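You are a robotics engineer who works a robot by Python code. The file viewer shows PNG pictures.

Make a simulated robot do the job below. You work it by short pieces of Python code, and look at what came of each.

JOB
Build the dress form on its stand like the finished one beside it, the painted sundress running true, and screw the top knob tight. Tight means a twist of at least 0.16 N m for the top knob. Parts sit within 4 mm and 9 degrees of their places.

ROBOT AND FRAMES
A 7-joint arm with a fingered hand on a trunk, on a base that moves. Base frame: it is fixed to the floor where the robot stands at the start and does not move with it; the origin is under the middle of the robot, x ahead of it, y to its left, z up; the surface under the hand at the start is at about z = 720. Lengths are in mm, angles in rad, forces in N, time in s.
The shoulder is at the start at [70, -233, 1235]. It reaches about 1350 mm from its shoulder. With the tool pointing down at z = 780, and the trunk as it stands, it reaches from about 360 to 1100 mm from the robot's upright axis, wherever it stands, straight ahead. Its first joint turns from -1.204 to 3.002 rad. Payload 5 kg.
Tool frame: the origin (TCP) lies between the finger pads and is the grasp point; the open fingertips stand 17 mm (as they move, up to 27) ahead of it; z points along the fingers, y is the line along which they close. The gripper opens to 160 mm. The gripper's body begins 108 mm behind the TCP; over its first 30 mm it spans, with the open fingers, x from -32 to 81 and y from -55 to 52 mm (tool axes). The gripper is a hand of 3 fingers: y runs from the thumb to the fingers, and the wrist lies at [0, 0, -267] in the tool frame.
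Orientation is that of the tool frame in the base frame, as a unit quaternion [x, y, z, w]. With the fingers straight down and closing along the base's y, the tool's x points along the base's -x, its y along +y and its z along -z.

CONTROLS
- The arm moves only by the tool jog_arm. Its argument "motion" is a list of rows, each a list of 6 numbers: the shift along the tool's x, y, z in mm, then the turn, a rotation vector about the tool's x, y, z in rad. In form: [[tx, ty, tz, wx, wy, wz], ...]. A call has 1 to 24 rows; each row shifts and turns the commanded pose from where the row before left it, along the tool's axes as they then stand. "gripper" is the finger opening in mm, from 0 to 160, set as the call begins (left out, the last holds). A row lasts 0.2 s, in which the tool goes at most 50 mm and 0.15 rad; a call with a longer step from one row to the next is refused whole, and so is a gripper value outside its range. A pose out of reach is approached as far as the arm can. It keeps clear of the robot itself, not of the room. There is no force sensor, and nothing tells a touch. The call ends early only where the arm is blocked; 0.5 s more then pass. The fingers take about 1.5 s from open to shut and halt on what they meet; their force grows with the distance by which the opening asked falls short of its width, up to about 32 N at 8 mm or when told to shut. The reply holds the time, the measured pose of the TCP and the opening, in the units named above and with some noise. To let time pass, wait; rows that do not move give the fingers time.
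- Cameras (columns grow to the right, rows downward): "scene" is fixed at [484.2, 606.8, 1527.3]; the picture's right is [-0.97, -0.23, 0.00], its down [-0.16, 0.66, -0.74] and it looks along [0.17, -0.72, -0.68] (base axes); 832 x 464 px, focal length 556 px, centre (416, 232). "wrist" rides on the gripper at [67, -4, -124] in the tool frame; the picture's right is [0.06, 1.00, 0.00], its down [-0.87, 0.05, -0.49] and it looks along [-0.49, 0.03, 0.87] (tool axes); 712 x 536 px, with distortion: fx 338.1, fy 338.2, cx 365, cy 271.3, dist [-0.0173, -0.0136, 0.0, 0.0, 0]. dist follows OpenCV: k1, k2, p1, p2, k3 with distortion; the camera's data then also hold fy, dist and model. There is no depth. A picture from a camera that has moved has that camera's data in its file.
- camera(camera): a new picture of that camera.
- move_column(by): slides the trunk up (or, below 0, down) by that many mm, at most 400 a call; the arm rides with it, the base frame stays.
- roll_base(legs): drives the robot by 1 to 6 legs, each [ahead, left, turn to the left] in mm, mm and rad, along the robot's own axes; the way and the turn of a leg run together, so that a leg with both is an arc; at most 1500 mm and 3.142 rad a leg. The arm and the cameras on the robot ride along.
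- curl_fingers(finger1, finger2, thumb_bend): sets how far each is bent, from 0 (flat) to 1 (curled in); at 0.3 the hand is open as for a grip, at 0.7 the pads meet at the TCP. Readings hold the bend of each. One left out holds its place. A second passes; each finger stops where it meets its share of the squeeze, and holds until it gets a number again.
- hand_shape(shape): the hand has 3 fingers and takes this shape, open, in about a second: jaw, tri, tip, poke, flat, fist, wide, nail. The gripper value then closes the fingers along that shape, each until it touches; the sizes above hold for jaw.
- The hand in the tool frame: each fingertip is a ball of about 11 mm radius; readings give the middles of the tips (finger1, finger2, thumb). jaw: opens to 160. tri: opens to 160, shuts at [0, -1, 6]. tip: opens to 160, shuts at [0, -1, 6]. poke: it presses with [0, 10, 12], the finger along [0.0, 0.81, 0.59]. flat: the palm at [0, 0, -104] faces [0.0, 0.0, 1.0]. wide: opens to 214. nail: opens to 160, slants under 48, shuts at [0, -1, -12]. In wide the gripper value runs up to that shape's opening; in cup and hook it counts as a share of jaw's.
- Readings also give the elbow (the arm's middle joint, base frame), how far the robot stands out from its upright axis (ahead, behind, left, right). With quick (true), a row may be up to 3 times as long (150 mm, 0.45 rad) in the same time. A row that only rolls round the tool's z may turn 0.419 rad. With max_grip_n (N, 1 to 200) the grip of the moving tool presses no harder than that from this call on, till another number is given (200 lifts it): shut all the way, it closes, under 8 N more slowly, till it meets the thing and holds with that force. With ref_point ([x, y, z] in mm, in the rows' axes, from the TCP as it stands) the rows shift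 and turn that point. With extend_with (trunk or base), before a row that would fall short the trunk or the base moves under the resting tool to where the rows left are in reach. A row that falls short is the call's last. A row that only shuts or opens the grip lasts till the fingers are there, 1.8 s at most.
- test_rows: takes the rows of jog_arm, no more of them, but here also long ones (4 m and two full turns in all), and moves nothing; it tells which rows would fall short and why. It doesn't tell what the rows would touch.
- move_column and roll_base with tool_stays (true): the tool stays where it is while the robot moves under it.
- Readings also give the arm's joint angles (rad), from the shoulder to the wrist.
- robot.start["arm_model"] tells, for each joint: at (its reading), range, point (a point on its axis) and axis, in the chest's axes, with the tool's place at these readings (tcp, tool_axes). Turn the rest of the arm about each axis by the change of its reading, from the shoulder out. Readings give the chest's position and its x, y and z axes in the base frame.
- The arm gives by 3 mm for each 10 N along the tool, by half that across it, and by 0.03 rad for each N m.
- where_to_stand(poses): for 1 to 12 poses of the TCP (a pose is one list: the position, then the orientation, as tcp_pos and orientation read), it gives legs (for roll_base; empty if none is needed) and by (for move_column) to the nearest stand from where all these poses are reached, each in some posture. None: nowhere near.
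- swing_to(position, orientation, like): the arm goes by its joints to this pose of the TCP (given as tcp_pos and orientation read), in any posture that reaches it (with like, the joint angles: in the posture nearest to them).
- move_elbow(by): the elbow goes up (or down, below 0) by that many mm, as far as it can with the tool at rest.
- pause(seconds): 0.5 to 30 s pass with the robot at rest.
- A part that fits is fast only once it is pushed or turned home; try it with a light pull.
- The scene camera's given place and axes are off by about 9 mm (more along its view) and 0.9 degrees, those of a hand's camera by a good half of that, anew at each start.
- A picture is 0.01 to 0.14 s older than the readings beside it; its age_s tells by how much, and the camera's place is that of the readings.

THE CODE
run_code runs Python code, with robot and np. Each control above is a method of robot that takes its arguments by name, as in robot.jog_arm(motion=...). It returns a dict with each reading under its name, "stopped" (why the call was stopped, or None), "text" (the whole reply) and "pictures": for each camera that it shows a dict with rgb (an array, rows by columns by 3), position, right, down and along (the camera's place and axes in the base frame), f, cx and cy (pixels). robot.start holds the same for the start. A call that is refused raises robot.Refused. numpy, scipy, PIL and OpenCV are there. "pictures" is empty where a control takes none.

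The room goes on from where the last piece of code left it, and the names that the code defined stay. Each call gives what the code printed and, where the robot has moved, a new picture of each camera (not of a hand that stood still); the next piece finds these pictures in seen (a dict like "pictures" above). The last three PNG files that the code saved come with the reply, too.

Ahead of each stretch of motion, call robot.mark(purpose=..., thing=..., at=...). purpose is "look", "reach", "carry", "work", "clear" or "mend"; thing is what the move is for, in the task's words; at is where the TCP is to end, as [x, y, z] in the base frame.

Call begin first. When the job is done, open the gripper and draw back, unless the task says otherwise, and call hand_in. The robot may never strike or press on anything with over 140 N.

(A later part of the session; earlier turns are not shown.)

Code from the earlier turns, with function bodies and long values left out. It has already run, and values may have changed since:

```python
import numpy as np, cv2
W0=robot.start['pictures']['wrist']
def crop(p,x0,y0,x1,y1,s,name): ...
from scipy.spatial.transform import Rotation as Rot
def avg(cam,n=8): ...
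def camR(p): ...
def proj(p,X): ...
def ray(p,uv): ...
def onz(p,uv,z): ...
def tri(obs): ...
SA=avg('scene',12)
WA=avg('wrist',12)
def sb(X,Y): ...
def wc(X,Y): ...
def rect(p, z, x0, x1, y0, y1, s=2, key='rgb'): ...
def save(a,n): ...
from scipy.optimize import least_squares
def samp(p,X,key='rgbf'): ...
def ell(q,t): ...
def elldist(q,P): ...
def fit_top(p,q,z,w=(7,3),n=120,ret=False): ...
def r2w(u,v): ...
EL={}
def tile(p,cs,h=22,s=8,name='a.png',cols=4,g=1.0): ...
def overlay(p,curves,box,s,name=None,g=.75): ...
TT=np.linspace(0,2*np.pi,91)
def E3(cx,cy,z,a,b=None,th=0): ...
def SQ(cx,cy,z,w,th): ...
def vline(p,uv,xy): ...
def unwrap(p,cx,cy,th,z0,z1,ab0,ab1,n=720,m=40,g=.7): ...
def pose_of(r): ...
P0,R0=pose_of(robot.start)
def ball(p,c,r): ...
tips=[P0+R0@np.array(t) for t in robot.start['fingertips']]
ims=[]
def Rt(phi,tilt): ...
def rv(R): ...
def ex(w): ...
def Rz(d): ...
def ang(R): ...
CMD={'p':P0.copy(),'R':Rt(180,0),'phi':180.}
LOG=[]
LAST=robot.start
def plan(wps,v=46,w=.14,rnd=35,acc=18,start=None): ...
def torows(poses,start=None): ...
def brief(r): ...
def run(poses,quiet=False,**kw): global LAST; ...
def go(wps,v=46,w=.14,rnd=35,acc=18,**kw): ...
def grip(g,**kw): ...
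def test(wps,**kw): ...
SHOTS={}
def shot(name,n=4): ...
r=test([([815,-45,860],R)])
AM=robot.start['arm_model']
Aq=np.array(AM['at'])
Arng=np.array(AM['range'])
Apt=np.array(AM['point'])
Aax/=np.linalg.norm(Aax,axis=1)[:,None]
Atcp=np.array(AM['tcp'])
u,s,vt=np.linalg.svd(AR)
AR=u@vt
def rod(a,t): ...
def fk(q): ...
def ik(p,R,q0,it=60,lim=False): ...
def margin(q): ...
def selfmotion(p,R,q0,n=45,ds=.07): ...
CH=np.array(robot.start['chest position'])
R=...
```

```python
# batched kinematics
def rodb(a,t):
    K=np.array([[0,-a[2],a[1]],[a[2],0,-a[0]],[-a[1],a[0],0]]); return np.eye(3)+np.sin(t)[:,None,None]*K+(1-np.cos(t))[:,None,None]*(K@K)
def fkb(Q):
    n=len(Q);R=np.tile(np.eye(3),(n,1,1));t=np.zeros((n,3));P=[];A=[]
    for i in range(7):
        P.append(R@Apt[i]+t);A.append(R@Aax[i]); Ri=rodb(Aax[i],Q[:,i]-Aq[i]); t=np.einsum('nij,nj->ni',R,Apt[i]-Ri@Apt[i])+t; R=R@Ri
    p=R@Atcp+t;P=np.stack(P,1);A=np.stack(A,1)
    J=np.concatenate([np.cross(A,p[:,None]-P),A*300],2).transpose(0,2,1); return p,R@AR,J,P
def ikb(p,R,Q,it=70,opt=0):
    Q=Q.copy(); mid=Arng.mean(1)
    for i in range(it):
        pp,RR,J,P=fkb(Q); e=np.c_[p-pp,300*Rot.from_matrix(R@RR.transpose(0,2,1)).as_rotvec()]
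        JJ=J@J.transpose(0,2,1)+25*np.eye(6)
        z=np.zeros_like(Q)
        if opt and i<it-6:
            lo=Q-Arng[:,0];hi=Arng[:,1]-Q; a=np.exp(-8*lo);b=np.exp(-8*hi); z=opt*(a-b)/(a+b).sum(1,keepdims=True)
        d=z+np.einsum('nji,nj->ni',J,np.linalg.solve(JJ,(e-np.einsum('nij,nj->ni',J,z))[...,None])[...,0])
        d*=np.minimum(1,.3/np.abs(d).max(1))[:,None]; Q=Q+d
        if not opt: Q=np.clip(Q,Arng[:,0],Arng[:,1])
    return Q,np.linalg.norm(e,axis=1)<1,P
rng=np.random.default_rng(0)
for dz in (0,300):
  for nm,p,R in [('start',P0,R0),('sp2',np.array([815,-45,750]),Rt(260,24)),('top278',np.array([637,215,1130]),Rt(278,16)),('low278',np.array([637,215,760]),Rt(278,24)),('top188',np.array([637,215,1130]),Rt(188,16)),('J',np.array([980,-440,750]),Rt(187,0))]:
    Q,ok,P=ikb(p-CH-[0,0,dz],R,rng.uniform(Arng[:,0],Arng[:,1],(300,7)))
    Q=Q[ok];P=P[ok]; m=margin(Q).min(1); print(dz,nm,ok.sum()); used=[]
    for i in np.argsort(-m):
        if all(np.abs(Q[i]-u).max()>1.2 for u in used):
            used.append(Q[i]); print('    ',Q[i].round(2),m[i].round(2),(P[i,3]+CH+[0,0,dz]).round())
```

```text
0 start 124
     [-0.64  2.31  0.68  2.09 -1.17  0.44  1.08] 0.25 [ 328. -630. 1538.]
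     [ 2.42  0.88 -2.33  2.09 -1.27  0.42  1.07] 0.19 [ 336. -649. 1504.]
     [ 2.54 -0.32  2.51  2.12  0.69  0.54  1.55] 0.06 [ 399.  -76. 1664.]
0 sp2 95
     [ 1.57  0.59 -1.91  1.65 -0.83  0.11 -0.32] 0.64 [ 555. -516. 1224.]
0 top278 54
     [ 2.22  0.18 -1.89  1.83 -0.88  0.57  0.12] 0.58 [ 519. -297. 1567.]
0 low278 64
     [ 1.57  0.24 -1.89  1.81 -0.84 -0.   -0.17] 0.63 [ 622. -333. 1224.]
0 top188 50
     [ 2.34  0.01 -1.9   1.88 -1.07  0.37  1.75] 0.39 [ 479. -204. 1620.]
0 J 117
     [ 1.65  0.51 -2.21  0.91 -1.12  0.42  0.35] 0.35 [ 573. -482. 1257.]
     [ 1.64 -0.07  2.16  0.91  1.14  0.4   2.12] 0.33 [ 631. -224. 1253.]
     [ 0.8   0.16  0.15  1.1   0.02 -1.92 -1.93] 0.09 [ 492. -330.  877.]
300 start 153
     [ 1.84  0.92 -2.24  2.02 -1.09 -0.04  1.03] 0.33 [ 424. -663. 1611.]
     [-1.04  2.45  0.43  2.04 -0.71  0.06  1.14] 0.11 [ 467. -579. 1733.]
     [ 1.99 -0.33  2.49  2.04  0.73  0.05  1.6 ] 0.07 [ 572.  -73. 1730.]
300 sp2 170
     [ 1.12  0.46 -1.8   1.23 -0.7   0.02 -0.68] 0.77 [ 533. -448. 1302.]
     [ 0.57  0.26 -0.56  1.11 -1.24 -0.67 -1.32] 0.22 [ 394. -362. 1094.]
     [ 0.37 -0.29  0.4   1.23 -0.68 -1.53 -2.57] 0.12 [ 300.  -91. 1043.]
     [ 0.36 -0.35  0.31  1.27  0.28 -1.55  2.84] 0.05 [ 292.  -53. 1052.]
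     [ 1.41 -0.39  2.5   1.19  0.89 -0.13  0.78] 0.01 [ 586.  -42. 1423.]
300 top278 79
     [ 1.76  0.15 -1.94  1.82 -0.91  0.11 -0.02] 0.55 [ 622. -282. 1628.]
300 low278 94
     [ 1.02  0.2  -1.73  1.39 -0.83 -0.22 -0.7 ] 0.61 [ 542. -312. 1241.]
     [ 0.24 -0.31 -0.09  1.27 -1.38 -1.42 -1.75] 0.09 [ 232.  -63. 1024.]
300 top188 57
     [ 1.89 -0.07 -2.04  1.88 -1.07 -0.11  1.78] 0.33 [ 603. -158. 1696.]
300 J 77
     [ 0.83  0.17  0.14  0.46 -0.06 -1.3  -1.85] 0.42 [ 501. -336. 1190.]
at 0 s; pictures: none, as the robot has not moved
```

```python
KEY=[('sp2',815,-41,750,260,24),('sp1',1016,-330,750,192,24),('ptr',905,-157,740,180,3),('P',789,52,745,278,15),('K',924,-298,750,286,15),('B',637,-372,750,376,15),
('L',926,-42,750,367,15),('D',593,-144,750,368,15),('F',815,-428,750,285,15),('A',677,-495,750,192,15),('C',640,-248,750,195,15),('I',697,-12,750,277,12),('E',562,27,750,186,0),('J',981,-441,750,187,0),('M',925,80,750,187,0),('cap',1013,-243,745,180,0),
('t278',637,215,1140,278,24),('l278',637,229,760,278,24),('t188',600,222,1140,188,24),('l188',600,222,770,188,3),('tv',637,229,1140,278,0)]
KP=np.array([k[1:4] for k in KEY],float);KR=np.array([Rt(k[4],k[5]) for k in KEY])
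def evalstand(bx,by,h,dz,seed):
    Rb=Rz(h); p=(KP-[bx,by,0])@Rb-CH-[0,0,dz]; R=Rb.T@KR
    Q=np.tile(seed,(len(KP),1)).astype(float); Q[:,6]=np.clip(1.15-np.radians(np.array([k[4] for k in KEY])-180-h),-2.8,2.8)
    Q,ok,P=ikb(p,R,Q,it=60,opt=.06)
    m=margin(Q).min(1); m[~ok]=-1
    el=(P[:,3]+CH+[0,0,dz])@Rb.T+[bx,by,0]
    return m,el,Q
res=[]
for nm,seed in (('now',[-0.6,2.3,0.7,2.0,-1.0,0.4,0]),('flip',[1.6,0.5,-1.9,1.6,-0.85,0.1,0])):
    out=[]
    for bx,by in ((0,0),(100,0),(0,150),(100,150),(50,300)):
        for h in (0,20,40,60,80):
            for dz in (-300,-150,0,150):
                m,el,Q=evalstand(bx,by,h,dz,seed); out.append((m.min().round(2),bx,by,h,dz,KEY[m.argmin()][0],el[:,1].min().round(),el[:,2].min().round(),el[:,2].max().round()))
    out.sort(key=lambda t:-t[0]); print(nm)
    for o in out[:14]: print('  ',[float(x) if not isinstance(x,str) else x for x in o])
    print('  in place:'); 
    for o in [o for o in out if o[1]==0 and o[2]==0][:5]: print('  ',[float(x) if not isinstance(x,str) else x for x in o])
```

```text
now
   [-0.08, 0.0, 150.0, 20.0, -150.0, 'A', -601.0, 1002.0, 1524.0]
   [-0.09, 0.0, 0.0, 60.0, 150.0, 't188', -574.0, 1077.0, 1723.0]
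   [-0.09, 0.0, 150.0, 20.0, 0.0, 'l188', -590.0, 1095.0, 1611.0]
   [-0.14, 0.0, 150.0, 40.0, 150.0, 't188', -507.0, 1110.0, 1726.0]
   [-0.16, 100.0, 150.0, 20.0, 0.0, 'l188', -591.0, 1069.0, 1657.0]
   [-0.17, 50.0, 300.0, 0.0, -150.0, 'L', -461.0, 1218.0, 1517.0]
   [-0.18, 0.0, 0.0, 40.0, 0.0, 'B', -666.0, 1051.0, 1620.0]
   [-0.19, 0.0, 0.0, 40.0, 150.0, 'L', -632.0, 1113.0, 1676.0]
   [-0.19, 50.0, 300.0, 20.0, 0.0, 'B', -441.0, 1078.0, 1633.0]
   [-0.2, 100.0, 0.0, 40.0, 0.0, 'B', -670.0, 1040.0, 1643.0]
   [-0.22, 0.0, 150.0, 40.0, 0.0, 'B', -524.0, 1049.0, 1633.0]
   [-0.23, 50.0, 300.0, 0.0, -300.0, 'tv', -427.0, 1129.0, 1433.0]
   [-0.24, 0.0, 0.0, 60.0, 0.0, 'B', -593.0, 1017.0, 1640.0]
   [-0.24, 100.0, 0.0, 60.0, 150.0, 'E', -591.0, 1055.0, 1757.0]
  in place:
   [-0.09, 0.0, 0.0, 60.0, 150.0, 't188', -574.0, 1077.0, 1723.0]
   [-0.18, 0.0, 0.0, 40.0, 0.0, 'B', -666.0, 1051.0, 1620.0]
   [-0.19, 0.0, 0.0, 40.0, 150.0, 'L', -632.0, 1113.0, 1676.0]
   [-0.24, 0.0, 0.0, 60.0, 0.0, 'B', -593.0, 1017.0, 1640.0]
   [-0.27, 0.0, 0.0, 20.0, -150.0, 'tv', -746.0, 1014.0, 1523.0]
flip
   [0.28, 0.0, 0.0, 20.0, 150.0, 't188', -724.0, 1239.0, 1731.0]
   [0.24, 100.0, 0.0, 0.0, 150.0, 't188', -771.0, 1213.0, 1729.0]
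   [0.2, 0.0, 0.0, 0.0, 0.0, 'L', -760.0, 1212.0, 1660.0]
   [0.19, 0.0, 150.0, 0.0, 0.0, 'B', -631.0, 1206.0, 1659.0]
   [0.15, 0.0, 0.0, 0.0, -150.0, 'L', -762.0, 1160.0, 1565.0]
   [0.14, 100.0, 0.0, 20.0, 150.0, 't188', -740.0, 1218.0, 1751.0]
   [0.13, 100.0, 0.0, 0.0, 0.0, 'C', -784.0, 1215.0, 1681.0]
   [0.11, 100.0, 150.0, 0.0, 0.0, 't188', -645.0, 1211.0, 1667.0]
   [0.1, 0.0, 0.0, 20.0, 0.0, 'B', -747.0, 1213.0, 1671.0]
   [0.1, 0.0, 0.0, 40.0, 0.0, 'E', -693.0, 1209.0, 1648.0]
   [0.1, 0.0, 150.0, 0.0, 150.0, 'J', -617.0, 1240.0, 1717.0]
   [0.09, 0.0, 0.0, 40.0, 150.0, 't188', -664.0, 1260.0, 1709.0]
   [0.08, 0.0, 150.0, 0.0, -150.0, 'B', -634.0, 1126.0, 1557.0]
   [0.06, 100.0, 150.0, 0.0, 150.0, 't188', -637.0, 1221.0, 1726.0]
  in place:
   [0.28, 0.0, 0.0, 20.0, 150.0, 't188', -724.0, 1239.0, 1731.0]
   [0.2, 0.0, 0.0, 0.0, 0.0, 'L', -760.0, 1212.0, 1660.0]
   [0.15, 0.0, 0.0, 0.0, -150.0, 'L', -762.0, 1160.0, 1565.0]
   [0.1, 0.0, 0.0, 20.0, 0.0, 'B', -747.0, 1213.0, 1671.0]
   [0.1, 0.0, 0.0, 40.0, 0.0, 'E', -693.0, 1209.0, 1648.0]
at 0 s; pictures: none, as the robot has not moved
```

```python
def walld(el): return (el[...,1]-(-749+0.127*(el[...,0]-481)))*0.992
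def bestpose(p,R,seed):
    qs=np.array(selfmotion(p,R,seed,n=22,ds=.1))
    if len(qs)==0: return None
    return qs
def evalstand2(bx,by,h,dz,verbose=False):
    Rb=Rz(h); out=[]
    for k,pw,Rw in zip(KEY,KP,KR):
        p=(pw-[bx,by,0])@Rb-CH-[0,0,dz]; R=Rb.T@Rw
        seed=np.array([1.6,0.5,-1.9,1.6,-0.85,0.1,np.clip(1.15-np.radians(k[4]-180-h),-2.8,2.8)])
        qs=bestpose(p,R,seed)
        if qs is None: out.append((k[0],-1,0,None,0)); continue
        P=fkb(qs)[3]; el=(P[:,3]+CH+[0,0,dz])@Rb.T+[bx,by,0]; m=margin(qs).min(1); i=m.argmax(); wd=walld(el)
        out.append((k[0],m[i],wd[i],qs[i],wd[m>0].min() if (m>0).any() else 0))
        if verbose: print('  ',k[0],qs[i].round(2),m[i].round(2),el[i].round(),'wall',wd[i].round(),'worst',np.round(out[-1][4]))
    return out
for st in [(0,150,0,0),(0,150,10,100),(50,150,10,100),(50,200,0,100),(50,200,10,100),(80,200,5,50),(0,200,0,0),(80,200,0,0),(50,150,15,0)]:
    o=evalstand2(*st); o2=sorted(o,key=lambda t:t[1])
    print(st,[(t[0],round(float(t[1]),2)) for t in o2[:4]],'wall',round(min(t[2] for t in o)),round(min(t[4] for t in o)))
o=evalstand2(50,200,5,80,True)
```

```text
(0, 150, 0, 0) [('B', 0.19), ('L', 0.21), ('t188', 0.29), ('J', 0.3)] wall 153 153
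(0, 150, 10, 100) [('t188', 0.15), ('B', 0.24), ('L', 0.27), ('D', 0.32)] wall 163 163
(50, 150, 10, 100) [('t188', 0.06), ('B', 0.25), ('E', 0.26), ('t278', 0.27)] wall 154 154
(50, 200, 0, 100) [('t188', 0.09), ('B', 0.19), ('L', 0.27), ('D', 0.31)] wall 195 195
(50, 200, 10, 100) [('t188', -0.0), ('B', 0.17), ('t278', 0.24), ('E', 0.25)] wall 204 0
(80, 200, 5, 50) [('t188', 0.01), ('E', 0.16), ('B', 0.19), ('t278', 0.23)] wall 195 194
(0, 200, 0, 0) [('B', 0.17), ('L', 0.21), ('t188', 0.23), ('J', 0.24)] wall 201 201
(80, 200, 0, 0) [('t188', 0.08), ('E', 0.14), ('B', 0.15), ('L', 0.25)] wall 190 190
(50, 150, 15, 0) [('B', 0.02), ('t188', 0.07), ('E', 0.1), ('C', 0.21)] wall 165 164
   sp2 [ 1.44  1.   -1.9   1.74 -0.8   0.1  -0.6 ] 0.66 [ 506. -449. 1261.] wall 294.0 worst 290.0
   sp1 [ 1.41  1.02 -1.86  1.27 -0.73 -0.02  0.16] 0.71 [ 496. -457. 1255.] wall 288.0 worst 286.0
   ptr [ 1.6   0.81 -2.12  1.47 -1.01  0.04  0.77] 0.44 [ 583. -371. 1310.] wall 362.0 worst 343.0
   P [ 1.51  0.78 -1.98  1.76 -0.92  0.05 -0.68] 0.54 [ 590. -361. 1279.] wall 371.0 worst 359.0
   K [ 1.54  0.88 -2.08  1.1  -1.05  0.48 -1.48] 0.42 [ 556. -403. 1288.] wall 333.0 worst 328.0
   B [ 1.74  1.2  -2.31  1.75 -1.24  0.05 -2.82] 0.18 [ 414. -517. 1333.] wall 239.0 worst 228.0
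   L [ 1.61  0.44 -2.25  1.13 -1.19  0.47 -2.49] 0.28 [ 676. -193. 1313.] wall 527.0 worst 502.0
   D [ 1.65  0.99 -2.22  2.03 -1.18  0.01 -2.21] 0.28 [ 511. -448. 1323.] wall 295.0 worst 275.0
   F [ 1.56  1.12 -2.1   1.23 -1.07  0.44 -1.6 ] 0.4 [ 452. -493. 1297.] wall 257.0 worst 253.0
   A [ 0.15  1.58 -0.66  1.74 -0.81 -0.07  0.  ] 0.66 [ 220. -583. 1305.] wall 197.0 worst 197.0
   C [ 0.33  1.38 -0.73  2.11 -1.06 -0.44  0.32] 0.4 [ 255. -566. 1204.] wall 210.0 worst 205.0
   I [ 1.53  0.94 -2.03  1.98 -0.95 -0.08 -0.64] 0.51 [ 532. -428. 1288.] wall 312.0 worst 300.0
   E [ 1.48  0.81 -2.02  2.26 -1.19 -0.37  1.38] 0.26 [ 581. -371. 1264.] wall 363.0 worst 345.0
   J [ 1.53  0.79 -2.19  0.79 -1.06  0.42  0.09] 0.38 [ 587. -365. 1278.] wall 368.0 worst 364.0
   M [ 1.61  0.46 -2.12  1.39 -1.04  0.13  0.92] 0.42 [ 675. -199. 1317.] wall 522.0 worst 492.0
   cap [ 1.54  0.66 -2.12  0.98 -1.07  0.29  0.48] 0.39 [ 626. -306. 1285.] wall 421.0 worst 410.0
   t278 [ 1.89  0.77 -1.61  2.23 -1.14  0.34 -0.03] 0.29 [ 575. -354. 1452.] wall 380.0 worst 379.0
   l278 [ 1.26  0.72 -1.69  2.04 -0.97 -0.2  -0.43] 0.48 [ 592. -328. 1175.] wall 403.0 worst 402.0
   t188 [ 2.15  0.41 -1.74  2.47 -1.37  0.01  2.  ] 0.05 [ 599. -176. 1603.] wall 553.0 worst 549.0
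   l188 [ 1.67  0.33 -2.16  2.12 -1.04 -0.25  1.66] 0.39 [ 691. -129. 1349.] wall 588.0 worst 528.0
   tv [ 2.29  0.39 -2.03  2.15 -1.07  0.47  0.1 ] 0.36 [ 563. -173. 1654.] wall 561.0 worst 525.0
at 0 s; pictures: none, as the robot has not moved
```

```python
for st in [(0,170,0,0),(0,170,0,120)]:
    print(st); o=evalstand2(*st,True)
```

```text
(0, 170, 0, 0)
   sp2 [ 1.57  0.81 -1.91  1.65 -0.87  0.2  -0.53] 0.6 [ 481. -446. 1225.] wall 300.0 worst 295.0
   sp1 [ 1.54  0.82 -1.9   1.16 -0.82  0.05  0.19] 0.64 [ 477. -450. 1212.] wall 297.0 worst 293.0
   ptr [ 1.7   0.6  -2.15  1.35 -1.05  0.18  0.78] 0.41 [ 550. -352. 1281.] wall 385.0 worst 361.0
   P [ 1.67  0.58 -2.06  1.65 -0.92  0.21 -0.62] 0.51 [ 555. -344. 1271.] wall 392.0 worst 372.0
   K [ 1.64  0.65 -2.16  0.95 -1.11  0.62 -1.48] 0.35 [ 534. -379. 1249.] wall 360.0 worst 355.0
   B [ 1.87  0.98 -2.34  1.7  -1.28  0.2  -2.78] 0.19 [ 395. -515. 1311.] wall 243.0 worst 227.0
   L [ 1.67  0.19 -2.34  0.89 -1.25  0.69 -2.59] 0.21 [ 625. -143. 1266.] wall 583.0 worst 571.0
   D [ 1.83  0.77 -2.27  1.97 -1.17  0.2  -2.17] 0.29 [ 482. -435. 1323.] wall 312.0 worst 279.0
   F [ 1.72  0.91 -2.23  1.16 -1.09  0.56 -1.54] 0.33 [ 435. -489. 1271.] wall 264.0 worst 254.0
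   A [ 1.69  1.41 -2.02  1.73 -0.98 -0.05  0.09] 0.48 [ 195. -612. 1237.] wall 172.0 worst 172.0
   C [ 1.58  1.24 -1.92  2.1  -1.04 -0.3   0.52] 0.41 [ 286. -582. 1227.] wall 190.0 worst 189.0
   I [ 1.71  0.74 -2.08  1.9  -0.96  0.09 -0.56] 0.48 [ 504. -417. 1282.] wall 326.0 worst 305.0
   E [ 1.73  0.6  -2.11  2.2  -1.12 -0.14  1.42] 0.31 [ 546. -355. 1297.] wall 383.0 worst 350.0
   J [ 1.56  0.52 -2.27  0.52 -1.17  0.59  0.01] 0.3 [ 571. -316. 1211.] wall 418.0 worst 413.0
   M [ 1.69  0.25 -2.15  1.21 -1.08  0.3   0.88] 0.38 [ 619. -170. 1285.] wall 557.0 worst 528.0
   cap [ 1.61  0.41 -2.22  0.75 -1.14  0.48  0.43] 0.33 [ 596. -259. 1236.] wall 472.0 worst 469.0
   t278 [ 2.13  0.58 -1.79  2.02 -0.98  0.53 -0.06] 0.49 [ 489. -337. 1490.] wall 408.0 worst 399.0
   l278 [ 1.55  0.53 -1.88  1.96 -0.88 -0.   -0.33] 0.56 [ 572. -314. 1216.] wall 420.0 worst 409.0
   t188 [ 2.35  0.32 -1.83  2.25 -1.19  0.16  1.8 ] 0.26 [ 464. -202. 1612.] wall 545.0 worst 524.0
   l188 [ 1.81  0.2  -2.11  2.02 -1.03 -0.04  1.62] 0.44 [ 614. -144. 1350.] wall 583.0 worst 527.0
   tv [ 2.41  0.22 -2.08  1.93 -1.    0.67 -0.02] 0.47 [ 452. -153. 1638.] wall 595.0 worst 544.0
(0, 170, 0, 120)
   sp2 [ 1.39  0.76 -1.88  1.53 -0.79  0.14 -0.63] 0.68 [ 490. -426. 1268.] wall 319.0 worst 315.0
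   sp1 [ 1.35  0.76 -1.84  1.03 -0.72  0.03  0.12] 0.73 [ 489. -424. 1256.] wall 322.0 worst 320.0
   ptr [ 1.52  0.56 -2.11  1.22 -0.98  0.11  0.72] 0.46 [ 561. -333. 1314.] wall 402.0 worst 384.0
   P [ 1.46  0.56 -1.97  1.52 -0.91  0.11 -0.74] 0.55 [ 558. -333. 1288.] wall 403.0 worst 391.0
   K [ 1.46  0.59 -2.12  0.79 -1.03  0.61 -1.52] 0.43 [ 549. -347. 1283.] wall 390.0 worst 390.0
   B [ 1.65  0.94 -2.3   1.59 -1.15  0.13 -2.8 ] 0.21 [ 425. -499. 1360.] wall 255.0 worst 236.0
   L [ 1.49  0.13 -2.34  0.69 -1.21  0.66 -2.65] 0.22 [ 625. -109. 1284.] wall 617.0 worst 617.0
   D [ 1.58  0.76 -2.19  1.84 -1.14  0.06 -2.24] 0.33 [ 497. -427. 1341.] wall 317.0 worst 292.0
   F [ 1.49  0.86 -2.11  1.02 -1.02  0.52 -1.59] 0.45 [ 455. -469. 1306.] wall 281.0 worst 277.0
   A [ 1.32  1.34 -1.84  1.62 -0.8  -0.09  0.04] 0.67 [ 225. -602. 1308.] wall 178.0 worst 178.0
   C [ 1.16  1.2  -1.67  1.97 -0.92 -0.42  0.37] 0.54 [ 288. -572. 1260.] wall 200.0 worst 200.0
   I [ 1.47  0.72 -2.    1.78 -0.93 -0.03 -0.68] 0.53 [ 509. -409. 1300.] wall 334.0 worst 321.0
   E [ 1.52  0.58 -2.12  2.06 -1.06 -0.29  1.31] 0.4 [ 553. -347. 1316.] wall 390.0 worst 357.0
   J [ 1.36  0.39 -2.46  0.26 -0.96  0.82  0.12] 0.11 [ 580. -257. 1220.] wall 476.0 worst 452.0
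   M [ 1.52  0.21 -2.13  1.07 -1.04  0.22  0.81] 0.43 [ 623. -150. 1311.] wall 576.0 worst 553.0
   cap [ 1.41  0.31 -2.15  0.47 -1.11  0.47  0.32] 0.36 [ 602. -207. 1249.] wall 522.0 worst 513.0
   t278 [ 1.9   0.59 -1.75  2.06 -1.01  0.33 -0.12] 0.45 [ 532. -342. 1510.] wall 397.0 worst 392.0
   l278 [ 1.36  0.5  -1.88  1.83 -0.83 -0.09 -0.48] 0.64 [ 565. -303. 1242.] wall 432.0 worst 422.0
   t188 [ 2.14  0.27 -1.88  2.3  -1.21 -0.08  1.87] 0.22 [ 537. -176. 1647.] wall 561.0 worst 540.0
   l188 [ 1.61  0.19 -2.14  1.9  -1.01 -0.19  1.52] 0.42 [ 626. -138. 1357.] wall 588.0 worst 529.0
   tv [ 2.23  0.22 -2.08  1.98 -0.99  0.46  0.02] 0.48 [ 518. -149. 1684.] wall 590.0 worst 536.0
at 0 s; pictures: none, as the robot has not moved
```

```python
B=np.array([0,170,0.])
Rg=Rt(260,24); pg=np.array([815.5,-41,750])-Rg[:,2]*0+np.array([0,-30,150])
qs=np.array(selfmotion(pg-B-CH,Rg,[1.57,0.81,-1.91,1.65,-0.87,0.2,-0.53],n=15)); qg=qs[margin(qs).min(1).argmax()]; print(pg,qg)
Q=Aq+(qg-Aq)*np.linspace(0,1,11)[:,None]
p,R,J,P=fkb(Q)
for i in range(11): print((p[i]+B+CH).round(),np.round(ang(R[i])),'elbow',(P[i,3]+B+CH).round(),'wall',walld(P[i,3]+B+CH).round(),'wrist',(P[i,4]+B+CH).round())
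```

```text
[815.5 -71.  900. ] [ 1.849  0.859 -2.015  1.721 -0.937  0.355 -0.459]
[ 635. -178. 1061.] [180.   0.  -0.] elbow [ 308. -392. 1625.] wall 376.0 wrist [ 591. -157. 1410.]
[ 629. -305. 1097.] [175.   7.   4.] elbow [ 198. -467. 1606.] wall 315.0 wrist [ 552. -296. 1441.]
[ 605. -398. 1091.] [173.  11.  10.] elbow [ 109. -530. 1547.] wall 264.0 wrist [ 502. -415. 1428.]
[ 587. -446. 1048.] [174.  15.  17.] elbow [  55. -578. 1462.] wall 223.0 wrist [ 464. -500. 1376.]
[ 590. -446.  986.] [180.  19.  24.] elbow [  41. -610. 1367.] wall 193.0 wrist [ 457. -544. 1299.]
[ 617. -401.  926.] [190.  24.  28.] elbow [  70. -624. 1278.] wall 175.0 wrist [ 484. -544. 1222.]
[ 659. -325.  882.] [204.  30.  30.] elbow [ 133. -622. 1213.] wall 170.0 wrist [ 540. -506. 1164.]
[ 704. -235.  861.] [219.  35.  27.] elbow [ 219. -603. 1183.] wall 178.0 wrist [ 609. -438. 1137.]
[ 744. -151.  858.] [234.  36.  20.] elbow [ 311. -569. 1194.] wall 200.0 wrist [ 676. -355. 1143.]
[779. -92. 871.] [247.  33.  10.] elbow [ 393. -523. 1246.] wall 235.0 wrist [ 728. -269. 1176.]
[815. -71. 900.] [260.  24.   0.] elbow [ 450. -466. 1331.] wall 285.0 wrist [ 764. -195. 1230.]
at 0 s; pictures: none, as the robot has not moved
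```

```python
q=Aq.copy()
for by in np.linspace(0,170,9): q,ok=ik(P0-CH-[0,by,0]+(fk(Aq)[0]+CH-P0),fk(Aq)[1],q)
print(q)
pg=np.array([815.5,-80,920]); qs=np.array(selfmotion(pg-B-CH,Rg,qg,n=15)); qg=qs[margin(qs).min(1).argmax()]; print(pg,qg)
Q=q+(qg-q)*np.linspace(0,1,11)[:,None]
p,R,J,P=fkb(Q); a=p[0];d=(p[-1]-a)/np.linalg.norm(p[-1]-a)
for i in range(11): print((p[i]+B+CH).round(),np.round(ang(R[i])),'dev',np.linalg.norm(np.cross(p[i]-a,d)).round(),'elbow',(P[i,3]+B+CH).round(),'wall',walld(P[i,3]+B+CH).round())
```

```text
[-0.364  2.357  0.158  1.989 -0.961  0.523  0.801]
[815.5 -80.  920. ] [ 1.876  0.87  -2.012  1.721 -0.961  0.378 -0.466]
[ 635. -348. 1061.] [180.   0.  -0.] dev 0.0 elbow [ 245. -454. 1600.] wall 322.0
[ 601. -439. 1065.] [176.   5.   5.] dev 41.0 elbow [ 151. -514. 1562.] wall 274.0
[ 571. -490. 1034.] [176.   9.  11.] dev 90.0 elbow [  83. -563. 1495.] wall 235.0
[ 561. -499.  981.] [179.  13.  18.] dev 142.0 elbow [  48. -598. 1410.] wall 205.0
[ 576. -468.  922.] [186.  18.  24.] dev 181.0 elbow [  51. -619. 1324.] wall 183.0
[ 611. -406.  876.] [196.  23.  28.] dev 195.0 elbow [  89. -625. 1249.] wall 172.0
[ 658. -324.  849.] [210.  29.  28.] dev 181.0 elbow [ 155. -618. 1199.] wall 171.0
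[ 704. -236.  844.] [224.  34.  25.] dev 147.0 elbow [ 237. -598. 1182.] wall 181.0
[ 745. -159.  856.] [237.  35.  18.] dev 102.0 elbow [ 321. -565. 1202.] wall 203.0
[ 780. -103.  881.] [249.  32.   9.] dev 54.0 elbow [ 394. -522. 1257.] wall 236.0
[815. -80. 920.] [260.  24.  -0.] dev 0.0 elbow [ 443. -470. 1340.] wall 281.0
at 0 s; pictures: none, as the robot has not moved
```

```python
robot.mark(purpose='reach',thing='first spacer',at=[815,-41,750])
r=robot.roll_base(legs=[[0,170,0]],tool_stays=True); LAST=r
print(r['text'])
```

```text
time_s: 4.3
tcp_pos: [639.8, -351.2, 1054.0]
orientation: [0.0, 1.0, 0.002, 0.0]
width: 159.8
shape: jaw
bend: [0.3, 0.3, 0.3]
fingertips: [[14.3, 89.3, 5.5], [-15.2, 90.5, 6.3], [-0.3, -91.9, 5.4]]
joint angles: [-0.365, 2.36, 0.159, 1.986, -0.963, 0.527, 0.801]
elbow: [247.0, -455.5, 1595.2]
trunk travel left (down, up): [-625.0, 315.0]
robot x, y, heading: [1.4, 171.7, -0.004]
stands out: [703.0, 280.0, 280.0, 732.0]
chest position: [3.4, 164.5, 1234.4]
chest axes: [[1.0, 0.0, -0.0032], [0.0, 1.0, 0.0051], [0.0032, -0.0051, 1.0]]
at 4 s; pictures: scene, wrist
```

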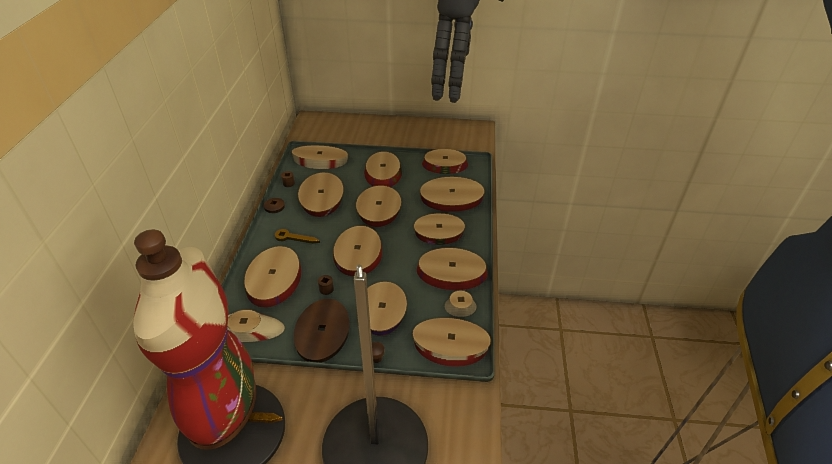

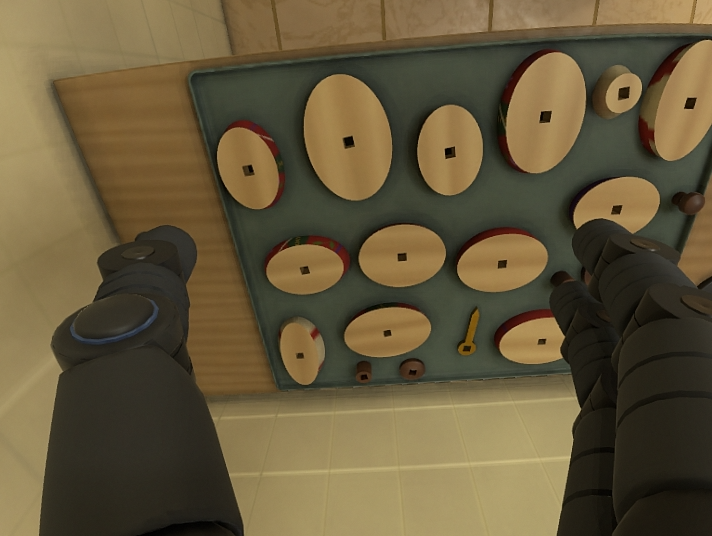

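```python
shot('start2')
B=np.array([0.5,170,0.])
pg=np.array([815.5,-80,905])
try:
    r=robot.swing_to(position=pg.tolist(),orientation=Rot.from_matrix(Rg).as_quat().tolist(),like=[1.86,0.865,-2.015,1.72,-0.95,0.36,-0.46])
    CMD.update(p=pg.copy(),R=Rg.copy(),phi=260.); LAST=r; brief(r); print(r['text'])
    shot('c1')
except robot.Refused as e: print('refused',e)
```

```text
t 15.3 tcp [815.  -79.5 904.8] ang [260.01  23.81   0.2 ] | err [-0.5  0.5 -0.2] [-0.15  0.23  0.01] w 159.8 stop None
   tips [[14.3, 89.3, 5.5], [-15.2, 90.5, 6.3], [-0.3, -91.9, 5.4]] q [1.834, 0.88, -1.955, 1.733, -0.997, 0.342, -0.471] elbow [446.0, -471.6, 1319.8] out [923.0, 280.0, 280.0, 746.0]
time_s: 15.3
tcp_pos: [815.0, -79.5, 904.8]
orientation: [-0.629, 0.75, 0.134, 0.157]
width: 159.8
shape: jaw
bend: [0.3, 0.3, 0.3]
fingertips: [[14.3, 89.3, 5.5], [-15.2, 90.5, 6.3], [-0.3, -91.9, 5.4]]
joint angles: [1.834, 0.88, -1.955, 1.733, -0.997, 0.342, -0.471]
elbow: [446.0, -471.6, 1319.8]
trunk travel left (down, up): [-625.0, 315.0]
robot x, y, heading: [1.4, 171.6, -0.004]
stands out: [923.0, 280.0, 280.0, 746.0]
chest position: [4.7, 165.0, 1233.9]
chest axes: [[1.0, 0.0, -0.0045], [0.0, 1.0, 0.0046], [0.0045, -0.0046, 1.0]]
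at 15 s; pictures: scene, wrist
```

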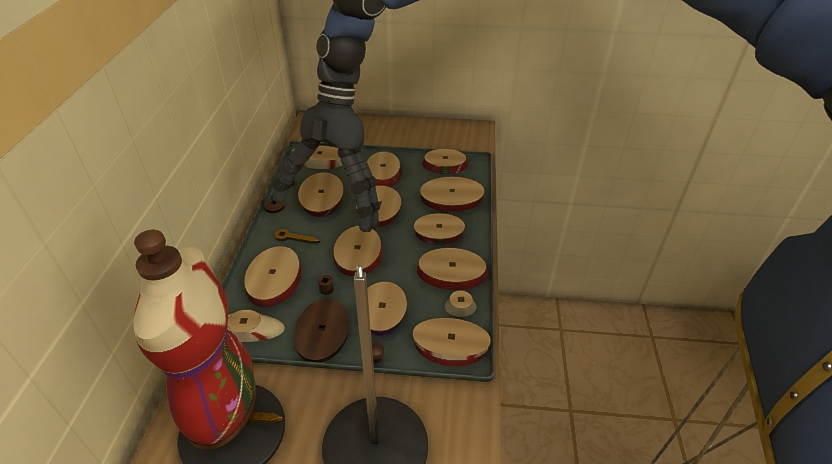

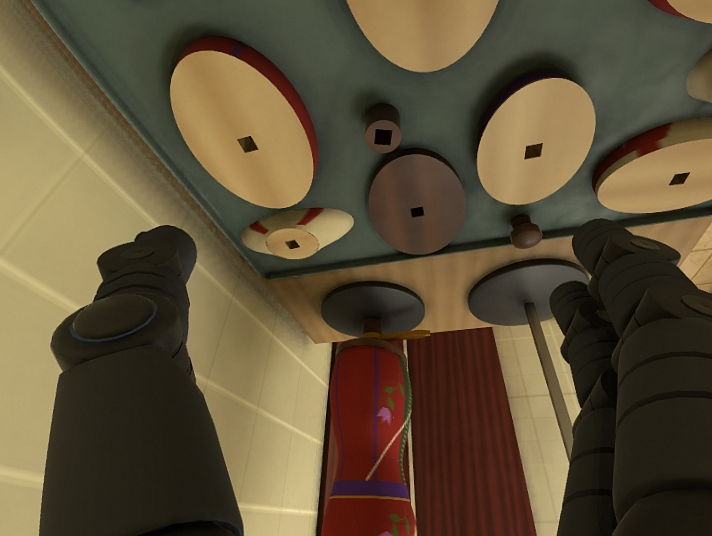

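```python
w,s=SHOTS['c1']
def view(p,box,s,name,g=.65,flip=False):
    a=overlay(p,[],box,s,None,g)
    if flip: a=a[::-1,::-1]
    if name: save(np.ascontiguousarray(a),name)
    return a
view(w,(290,270,460,536),5,'a.png',flip=True)
view(s,(260,0,430,240),5,'b.png')
view(w,(220,30,712,280),3,'c.png',flip=True)
```

```text
at 15 s; pictures: a.png, b.png, c.png
```

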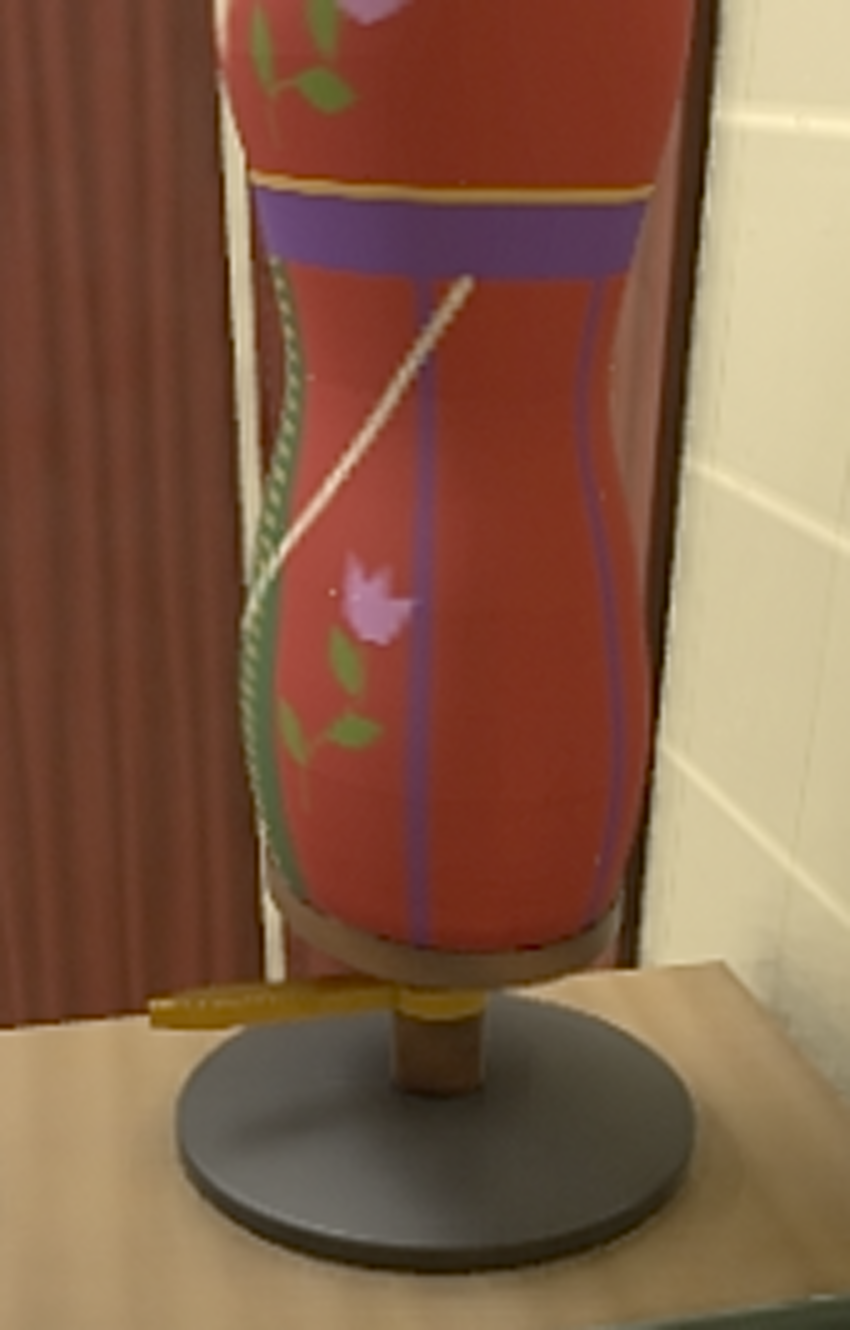

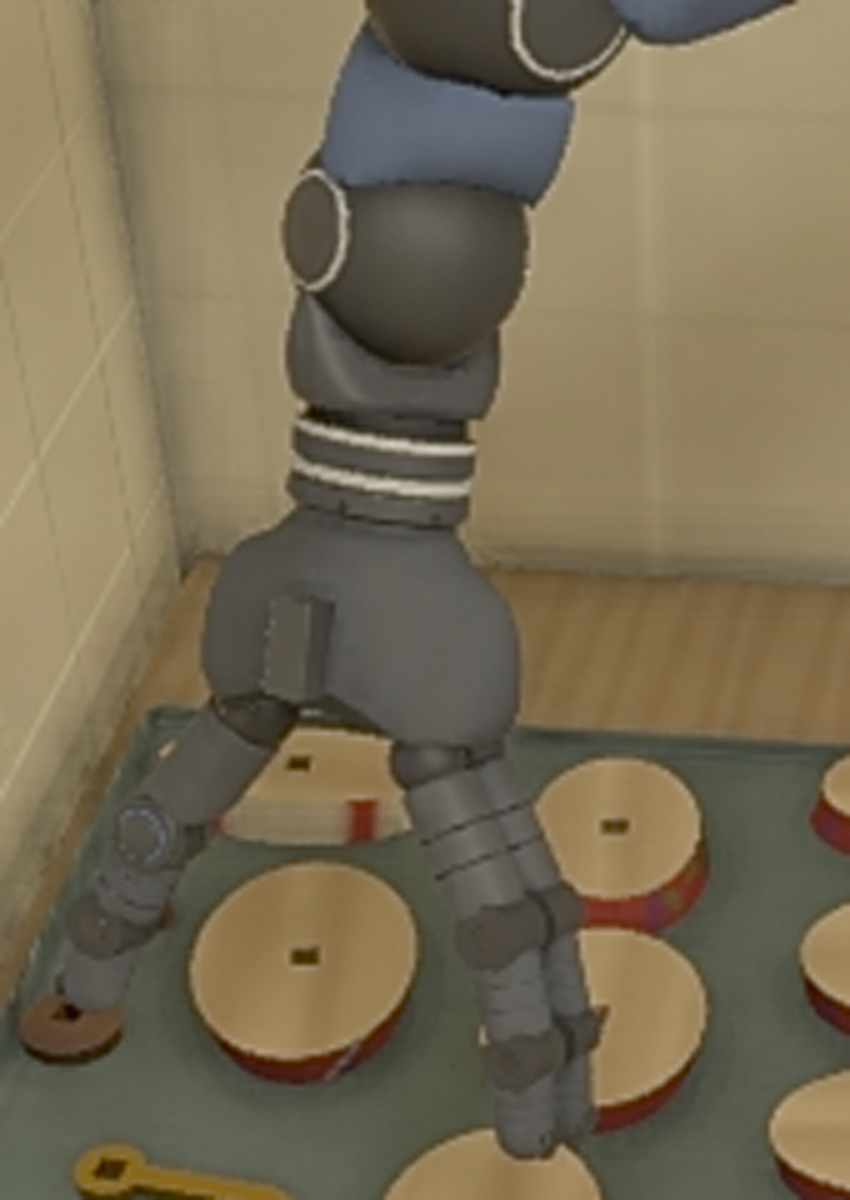

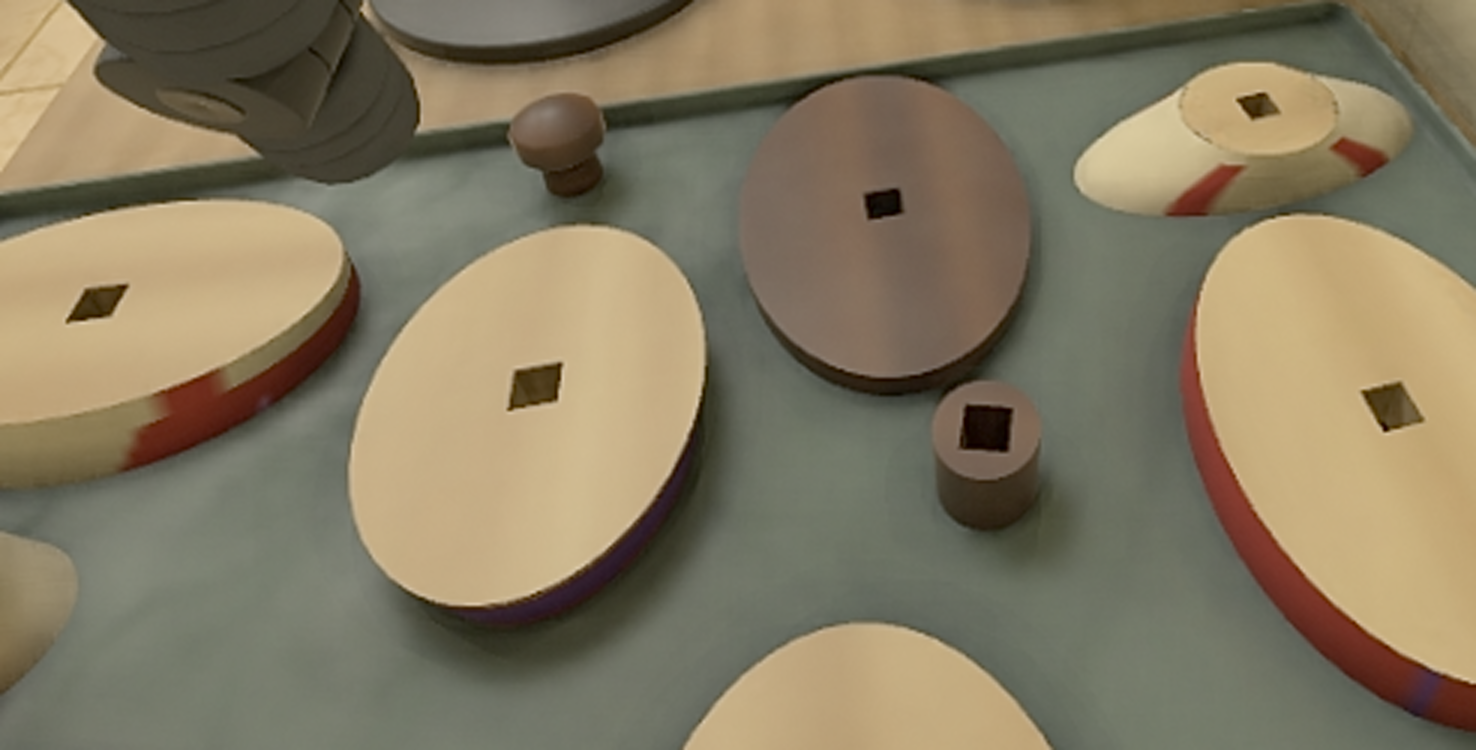

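```python
CAL={'w':np.zeros(6),'s':np.zeros(6)}
def corr(p,d=None,extra=None):
    if d is None: d=CAL['w' if 'dist' in p else 's']
    if extra is not None: d=d+extra
    q=dict(p); R=camR(p); q['position']=p['position']+R@d[:3]; R=R@ex(d[3:]); q['right'],q['down'],q['along']=R.T; return q
def edge_pts(p,q,z,W=3,n=120,dark=False):
    t=np.linspace(0,2*np.pi,n,endpoint=False); E=ell(q,t); T=ell(q,t+1e-3)-E; Nn=np.c_[T[:,1],-T[:,0]]; Nn/=np.linalg.norm(Nn,axis=1)[:,None]
    s=np.arange(-W,W+.01,.1); X=np.concatenate([E[:,None]+s[None,:,None]*Nn[:,None],np.full((n,len(s),1),z)],2)
    uv=proj(p,X.reshape(-1,3)).reshape(n,len(s),2); c=samp(p,X.reshape(-1,3)).reshape(n,len(s),3); g=c[...,1]+.3*c[...,0]
    cz=(X[:,0]-p['position'])@camR(p); H,Wd=p['rgb'].shape[:2]; P=[]
    for i in range(n):
        if cz[i,2]<20 or np.hypot(*cz[i,:2])/cz[i,2]>1.5 or uv[i].min()<1 or uv[i,:,0].max()>Wd-2 or uv[i,:,1].max()>H-2: continue
        hi=g[i,:5].mean();lo=g[i,-5:].mean()
        if hi-lo<35 or hi<110 or c[i,:5,0].mean()<1.12*c[i,:5,1].mean(): continue
        m=(hi+lo)/2;j=np.argmax(g[i]<m); f=(g[i,j-1]-m)/(g[i,j-1]-g[i,j]); P.append(uv[i,j-1]+f*(uv[i,j]-uv[i,j-1]))
    return np.array(P).reshape(-1,2)
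def refit(p,q,z,Ws=(10,5,2.5)):
    q=np.array(q,float); q0=q.copy()
    for W in Ws:
        uv=edge_pts(p,q,z,W)
        if len(uv)<25: return None,None
        P=onz(p,uv,z)[:,:2]
        q=least_squares(lambda q:np.r_[elldist(q,P),(q[2:4]-q0[2:4])*.5,(q[4]-q0[4])*5],q,loss='cauchy',f_scale=.5).x
    e=elldist(q,P); return q,uv[np.abs(e)<.7]
SL={k:EL[k,'W'].copy() for k in ['A','B','C','D','E','F','G','H','I','J','K','L','N']}; ZT=751.
OBS={}
def collect(name,keys,cam=0,Ws=(12,6,2.5)):
    p=corr(SHOTS[name][cam])
    for k in keys:
        q,uv=refit(p,SL[k],ZT,Ws)
        if q is not None and len(uv)>=30: OBS[name,cam,k]=uv; print(name,cam,k,len(uv),(q-SL[k])[:4].round(1),np.degrees(q[4]-SL[k][4]).round(1))
collect('start',SL.keys(),0,(4,2.5)); collect('start',SL.keys(),1,(4,3.5)); collect('c1',['L','I','E','H'],0)
```

```text
start 0 A 119 [0. 0. 0. 0.] -0.0
start 0 B 120 [-0. -0.  0.  0.] -0.0
start 0 C 120 [-0.  0.  0.  0.] 0.0
start 0 D 120 [-0.  0.  0. -0.] 0.0
start 0 E 82 [ 0.  0. -0.  0.] -0.0
start 0 F 120 [0. 0. 0. 0.] 0.0
start 0 G 120 [-0. -0. -0. -0.] 0.0
start 0 H 120 [ 0.  0. -0.  0.] 0.0
start 0 I 90 [-0.  0. -0. -0.] 0.0
start 0 J 89 [ 0. -0. -0.  0.] 0.0
start 0 K 120 [ 0. -0. -0. -0.] 0.0
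start 0 L 76 [ 0.  -0.1 -0.1 -0. ] -0.0
start 0 N 117 [-0. -0. -0. -0.] -0.0
start 1 A 105 [ 0.   2.   0.  -0.1] -0.9
start 1 B 114 [-0.1  1.9  0.   0.2] -0.8
start 1 C 117 [-0.3  1.2 -0.   0.3] -0.8
start 1 D 119 [-0.2  1.   0.1  0.1] -0.9
start 1 E 96 [-0.2  0.3 -0.   0.2] -0.9
start 1 F 115 [-0.7  1.2 -0.  -0. ] 0.4
start 1 G 115 [-0.7  0.6 -0.2  0. ] 1.2
start 1 H 115 [-1.  -0.5 -0.2 -0.1] 0.8
start 1 I 85 [-0.3 -0.3 -0.   0.5] 0.4
start 1 J 76 [-1.8  0.4 -0.3  0.1] -0.9
start 1 K 118 [-1.4 -0.3  0.1 -0.3] 0.8
start 1 L 120 [-2.3 -2.2  0.1 -0.2] 1.3
start 1 N 99 [-0.2  0.5  0.3  0.1] -0.6
c1 0 L 120 [-9.1 -7.  -0.4 -0.8] 0.4
c1 0 I 120 [-6.2 -6.5 -0.3 -0.4] 1.1
c1 0 E 75 [-5.7 -5.8 -0.4  0.1] -1.0
c1 0 H 44 [-7.1 -6.6  0.1 -0.4] -0.3
at 15 s; pictures: none, as the robot has not moved
```

```python
DS={}
def BA(sp=.25,sr=.0008,verbose=True):
    global ZT
    keys=list(SL); shots=sorted({n for n,c,k in OBS if c==0})
    x0=np.r_[CAL['w'],CAL['s'],ZT,np.concatenate([SL[k] for k in keys]),np.concatenate([DS.get(n,np.zeros(6)) for n in shots])]
    o=13+5*len(keys)
    def f(x,det=False):
        res=[];cams={};info=[]
        for (n,c,k),uv in OBS.items():
            if (n,c) not in cams:
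                cams[n,c]=corr(SHOTS[n][0],x[:6],x[o+6*shots.index(n):o+6*shots.index(n)+6]) if c==0 else corr(SHOTS[n][1],x[6:12])
            i=13+5*keys.index(k); e=elldist(x[i:i+5],onz(cams[n,c],uv[::3],x[12])[:,:2]); res.append(e/(.35 if c==0 else .7)); info.append((n,c,k,round(float(e.mean()),2),round(float(e.std()),2)))
        res+=[x[:3]/5,x[3:6]/.008,x[6:9]/9,x[9:12]/.015,(x[o:].reshape(-1,6)/np.r_[[sp]*3,[sr]*3]).ravel()]
        if det: return info
        return np.concatenate(res)
    r=least_squares(f,x0,x_scale='jac'); x=r.x; sd=np.sqrt(np.diag(np.linalg.inv(r.jac.T@r.jac)))
    CAL['w']=x[:6];CAL['s']=x[6:12];ZT=x[12]
    for j,k in enumerate(keys): SL[k]=x[13+5*j:18+5*j]
    for j,n in enumerate(shots): DS[n]=x[o+6*j:o+6*j+6]
    print('wrist',x[:3].round(2),np.degrees(x[3:6]).round(3),'sd',sd[:3].round(2),np.degrees(sd[3:6]).round(3))
    print('scene',x[6:9].round(2),np.degrees(x[9:12]).round(3),'sd',sd[6:9].round(2)); print('ZT',ZT.round(2),sd[12].round(2),'cost',r.cost)
    if verbose:
        for n in shots: print(n,DS[n][:3].round(2),np.degrees(DS[n][3:]).round(3))
        print([i for i in f(x,True) if abs(i[3])>.15 or i[4]>.25])
BA()
for k in SL: print(k,SL[k][:4].round(1),np.degrees(SL[k][4]).round(1))
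w=corr(WA); tips=[P0+R0@np.array(t) for t in [[15,90.5,6],[-15,90.5,6],[0,-92,5.3]]]
overlay(w,[ball(w,t,11) for t in tips],(0,150,712,536),2,'a.png',g=.55);
```

```text
wrist [-5.17 -0.83  1.33] [ 0.334 -0.183  0.038] sd [1.31 2.89 3.26] [0.052 0.123 0.146]
scene [-3.57 -0.63  0.9 ] [ 0.034  0.318 -0.111] sd [2.43 3.96 2.96]
ZT 746.74 4.36 cost 122.72431032962496
c1 [-0.03  0.07 -0.07] [-0.015  0.021  0.005]
start [ 0.02 -0.07  0.07] [ 0.018 -0.023 -0.004]
[('start', 1, 'A', 0.07, 0.33), ('start', 1, 'B', 0.21, 0.32), ('start', 1, 'C', 0.24, 0.27), ('start', 1, 'D', 0.31, 0.22), ('start', 1, 'E', 0.2, 0.28), ('start', 1, 'F', 0.16, 0.37), ('start', 1, 'G', 0.19, 0.3), ('start', 1, 'H', 0.11, 0.31), ('start', 1, 'I', 0.31, 0.39), ('start', 1, 'J', 0.02, 0.41), ('start', 1, 'K', 0.16, 0.31), ('start', 1, 'L', 0.28, 0.29), ('start', 1, 'N', 0.28, 0.22)]
A [ 675.1 -502.3   50.7   36.9] 11.7
B [ 634.5 -378.4   72.5   51.7] 15.8
C [ 638.8 -254.3   53.5   39.7] 15.1
D [ 591.3 -149.6   65.5   45.9] 8.0
E [560.7  21.5  67.3  39.9] 5.2
F [ 813.8 -435.3   57.    40.5] 104.7
G [ 784.  -296.8   61.8   49.4] 99.0
H [ 786.5 -151.6   64.8   47. ] 99.6
I [696.2 -17.7  57.6  44.3] 97.5
J [ 979.3 -448.4   69.8   30.9] 6.8
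K [ 922.2 -305.3   70.8   50.3] 106.3
L [925.1 -48.1  70.2  49.5] 97.9
N [559.2 -65.4  20.9  21. ] 18.7
at 15 s; pictures: a.png
```

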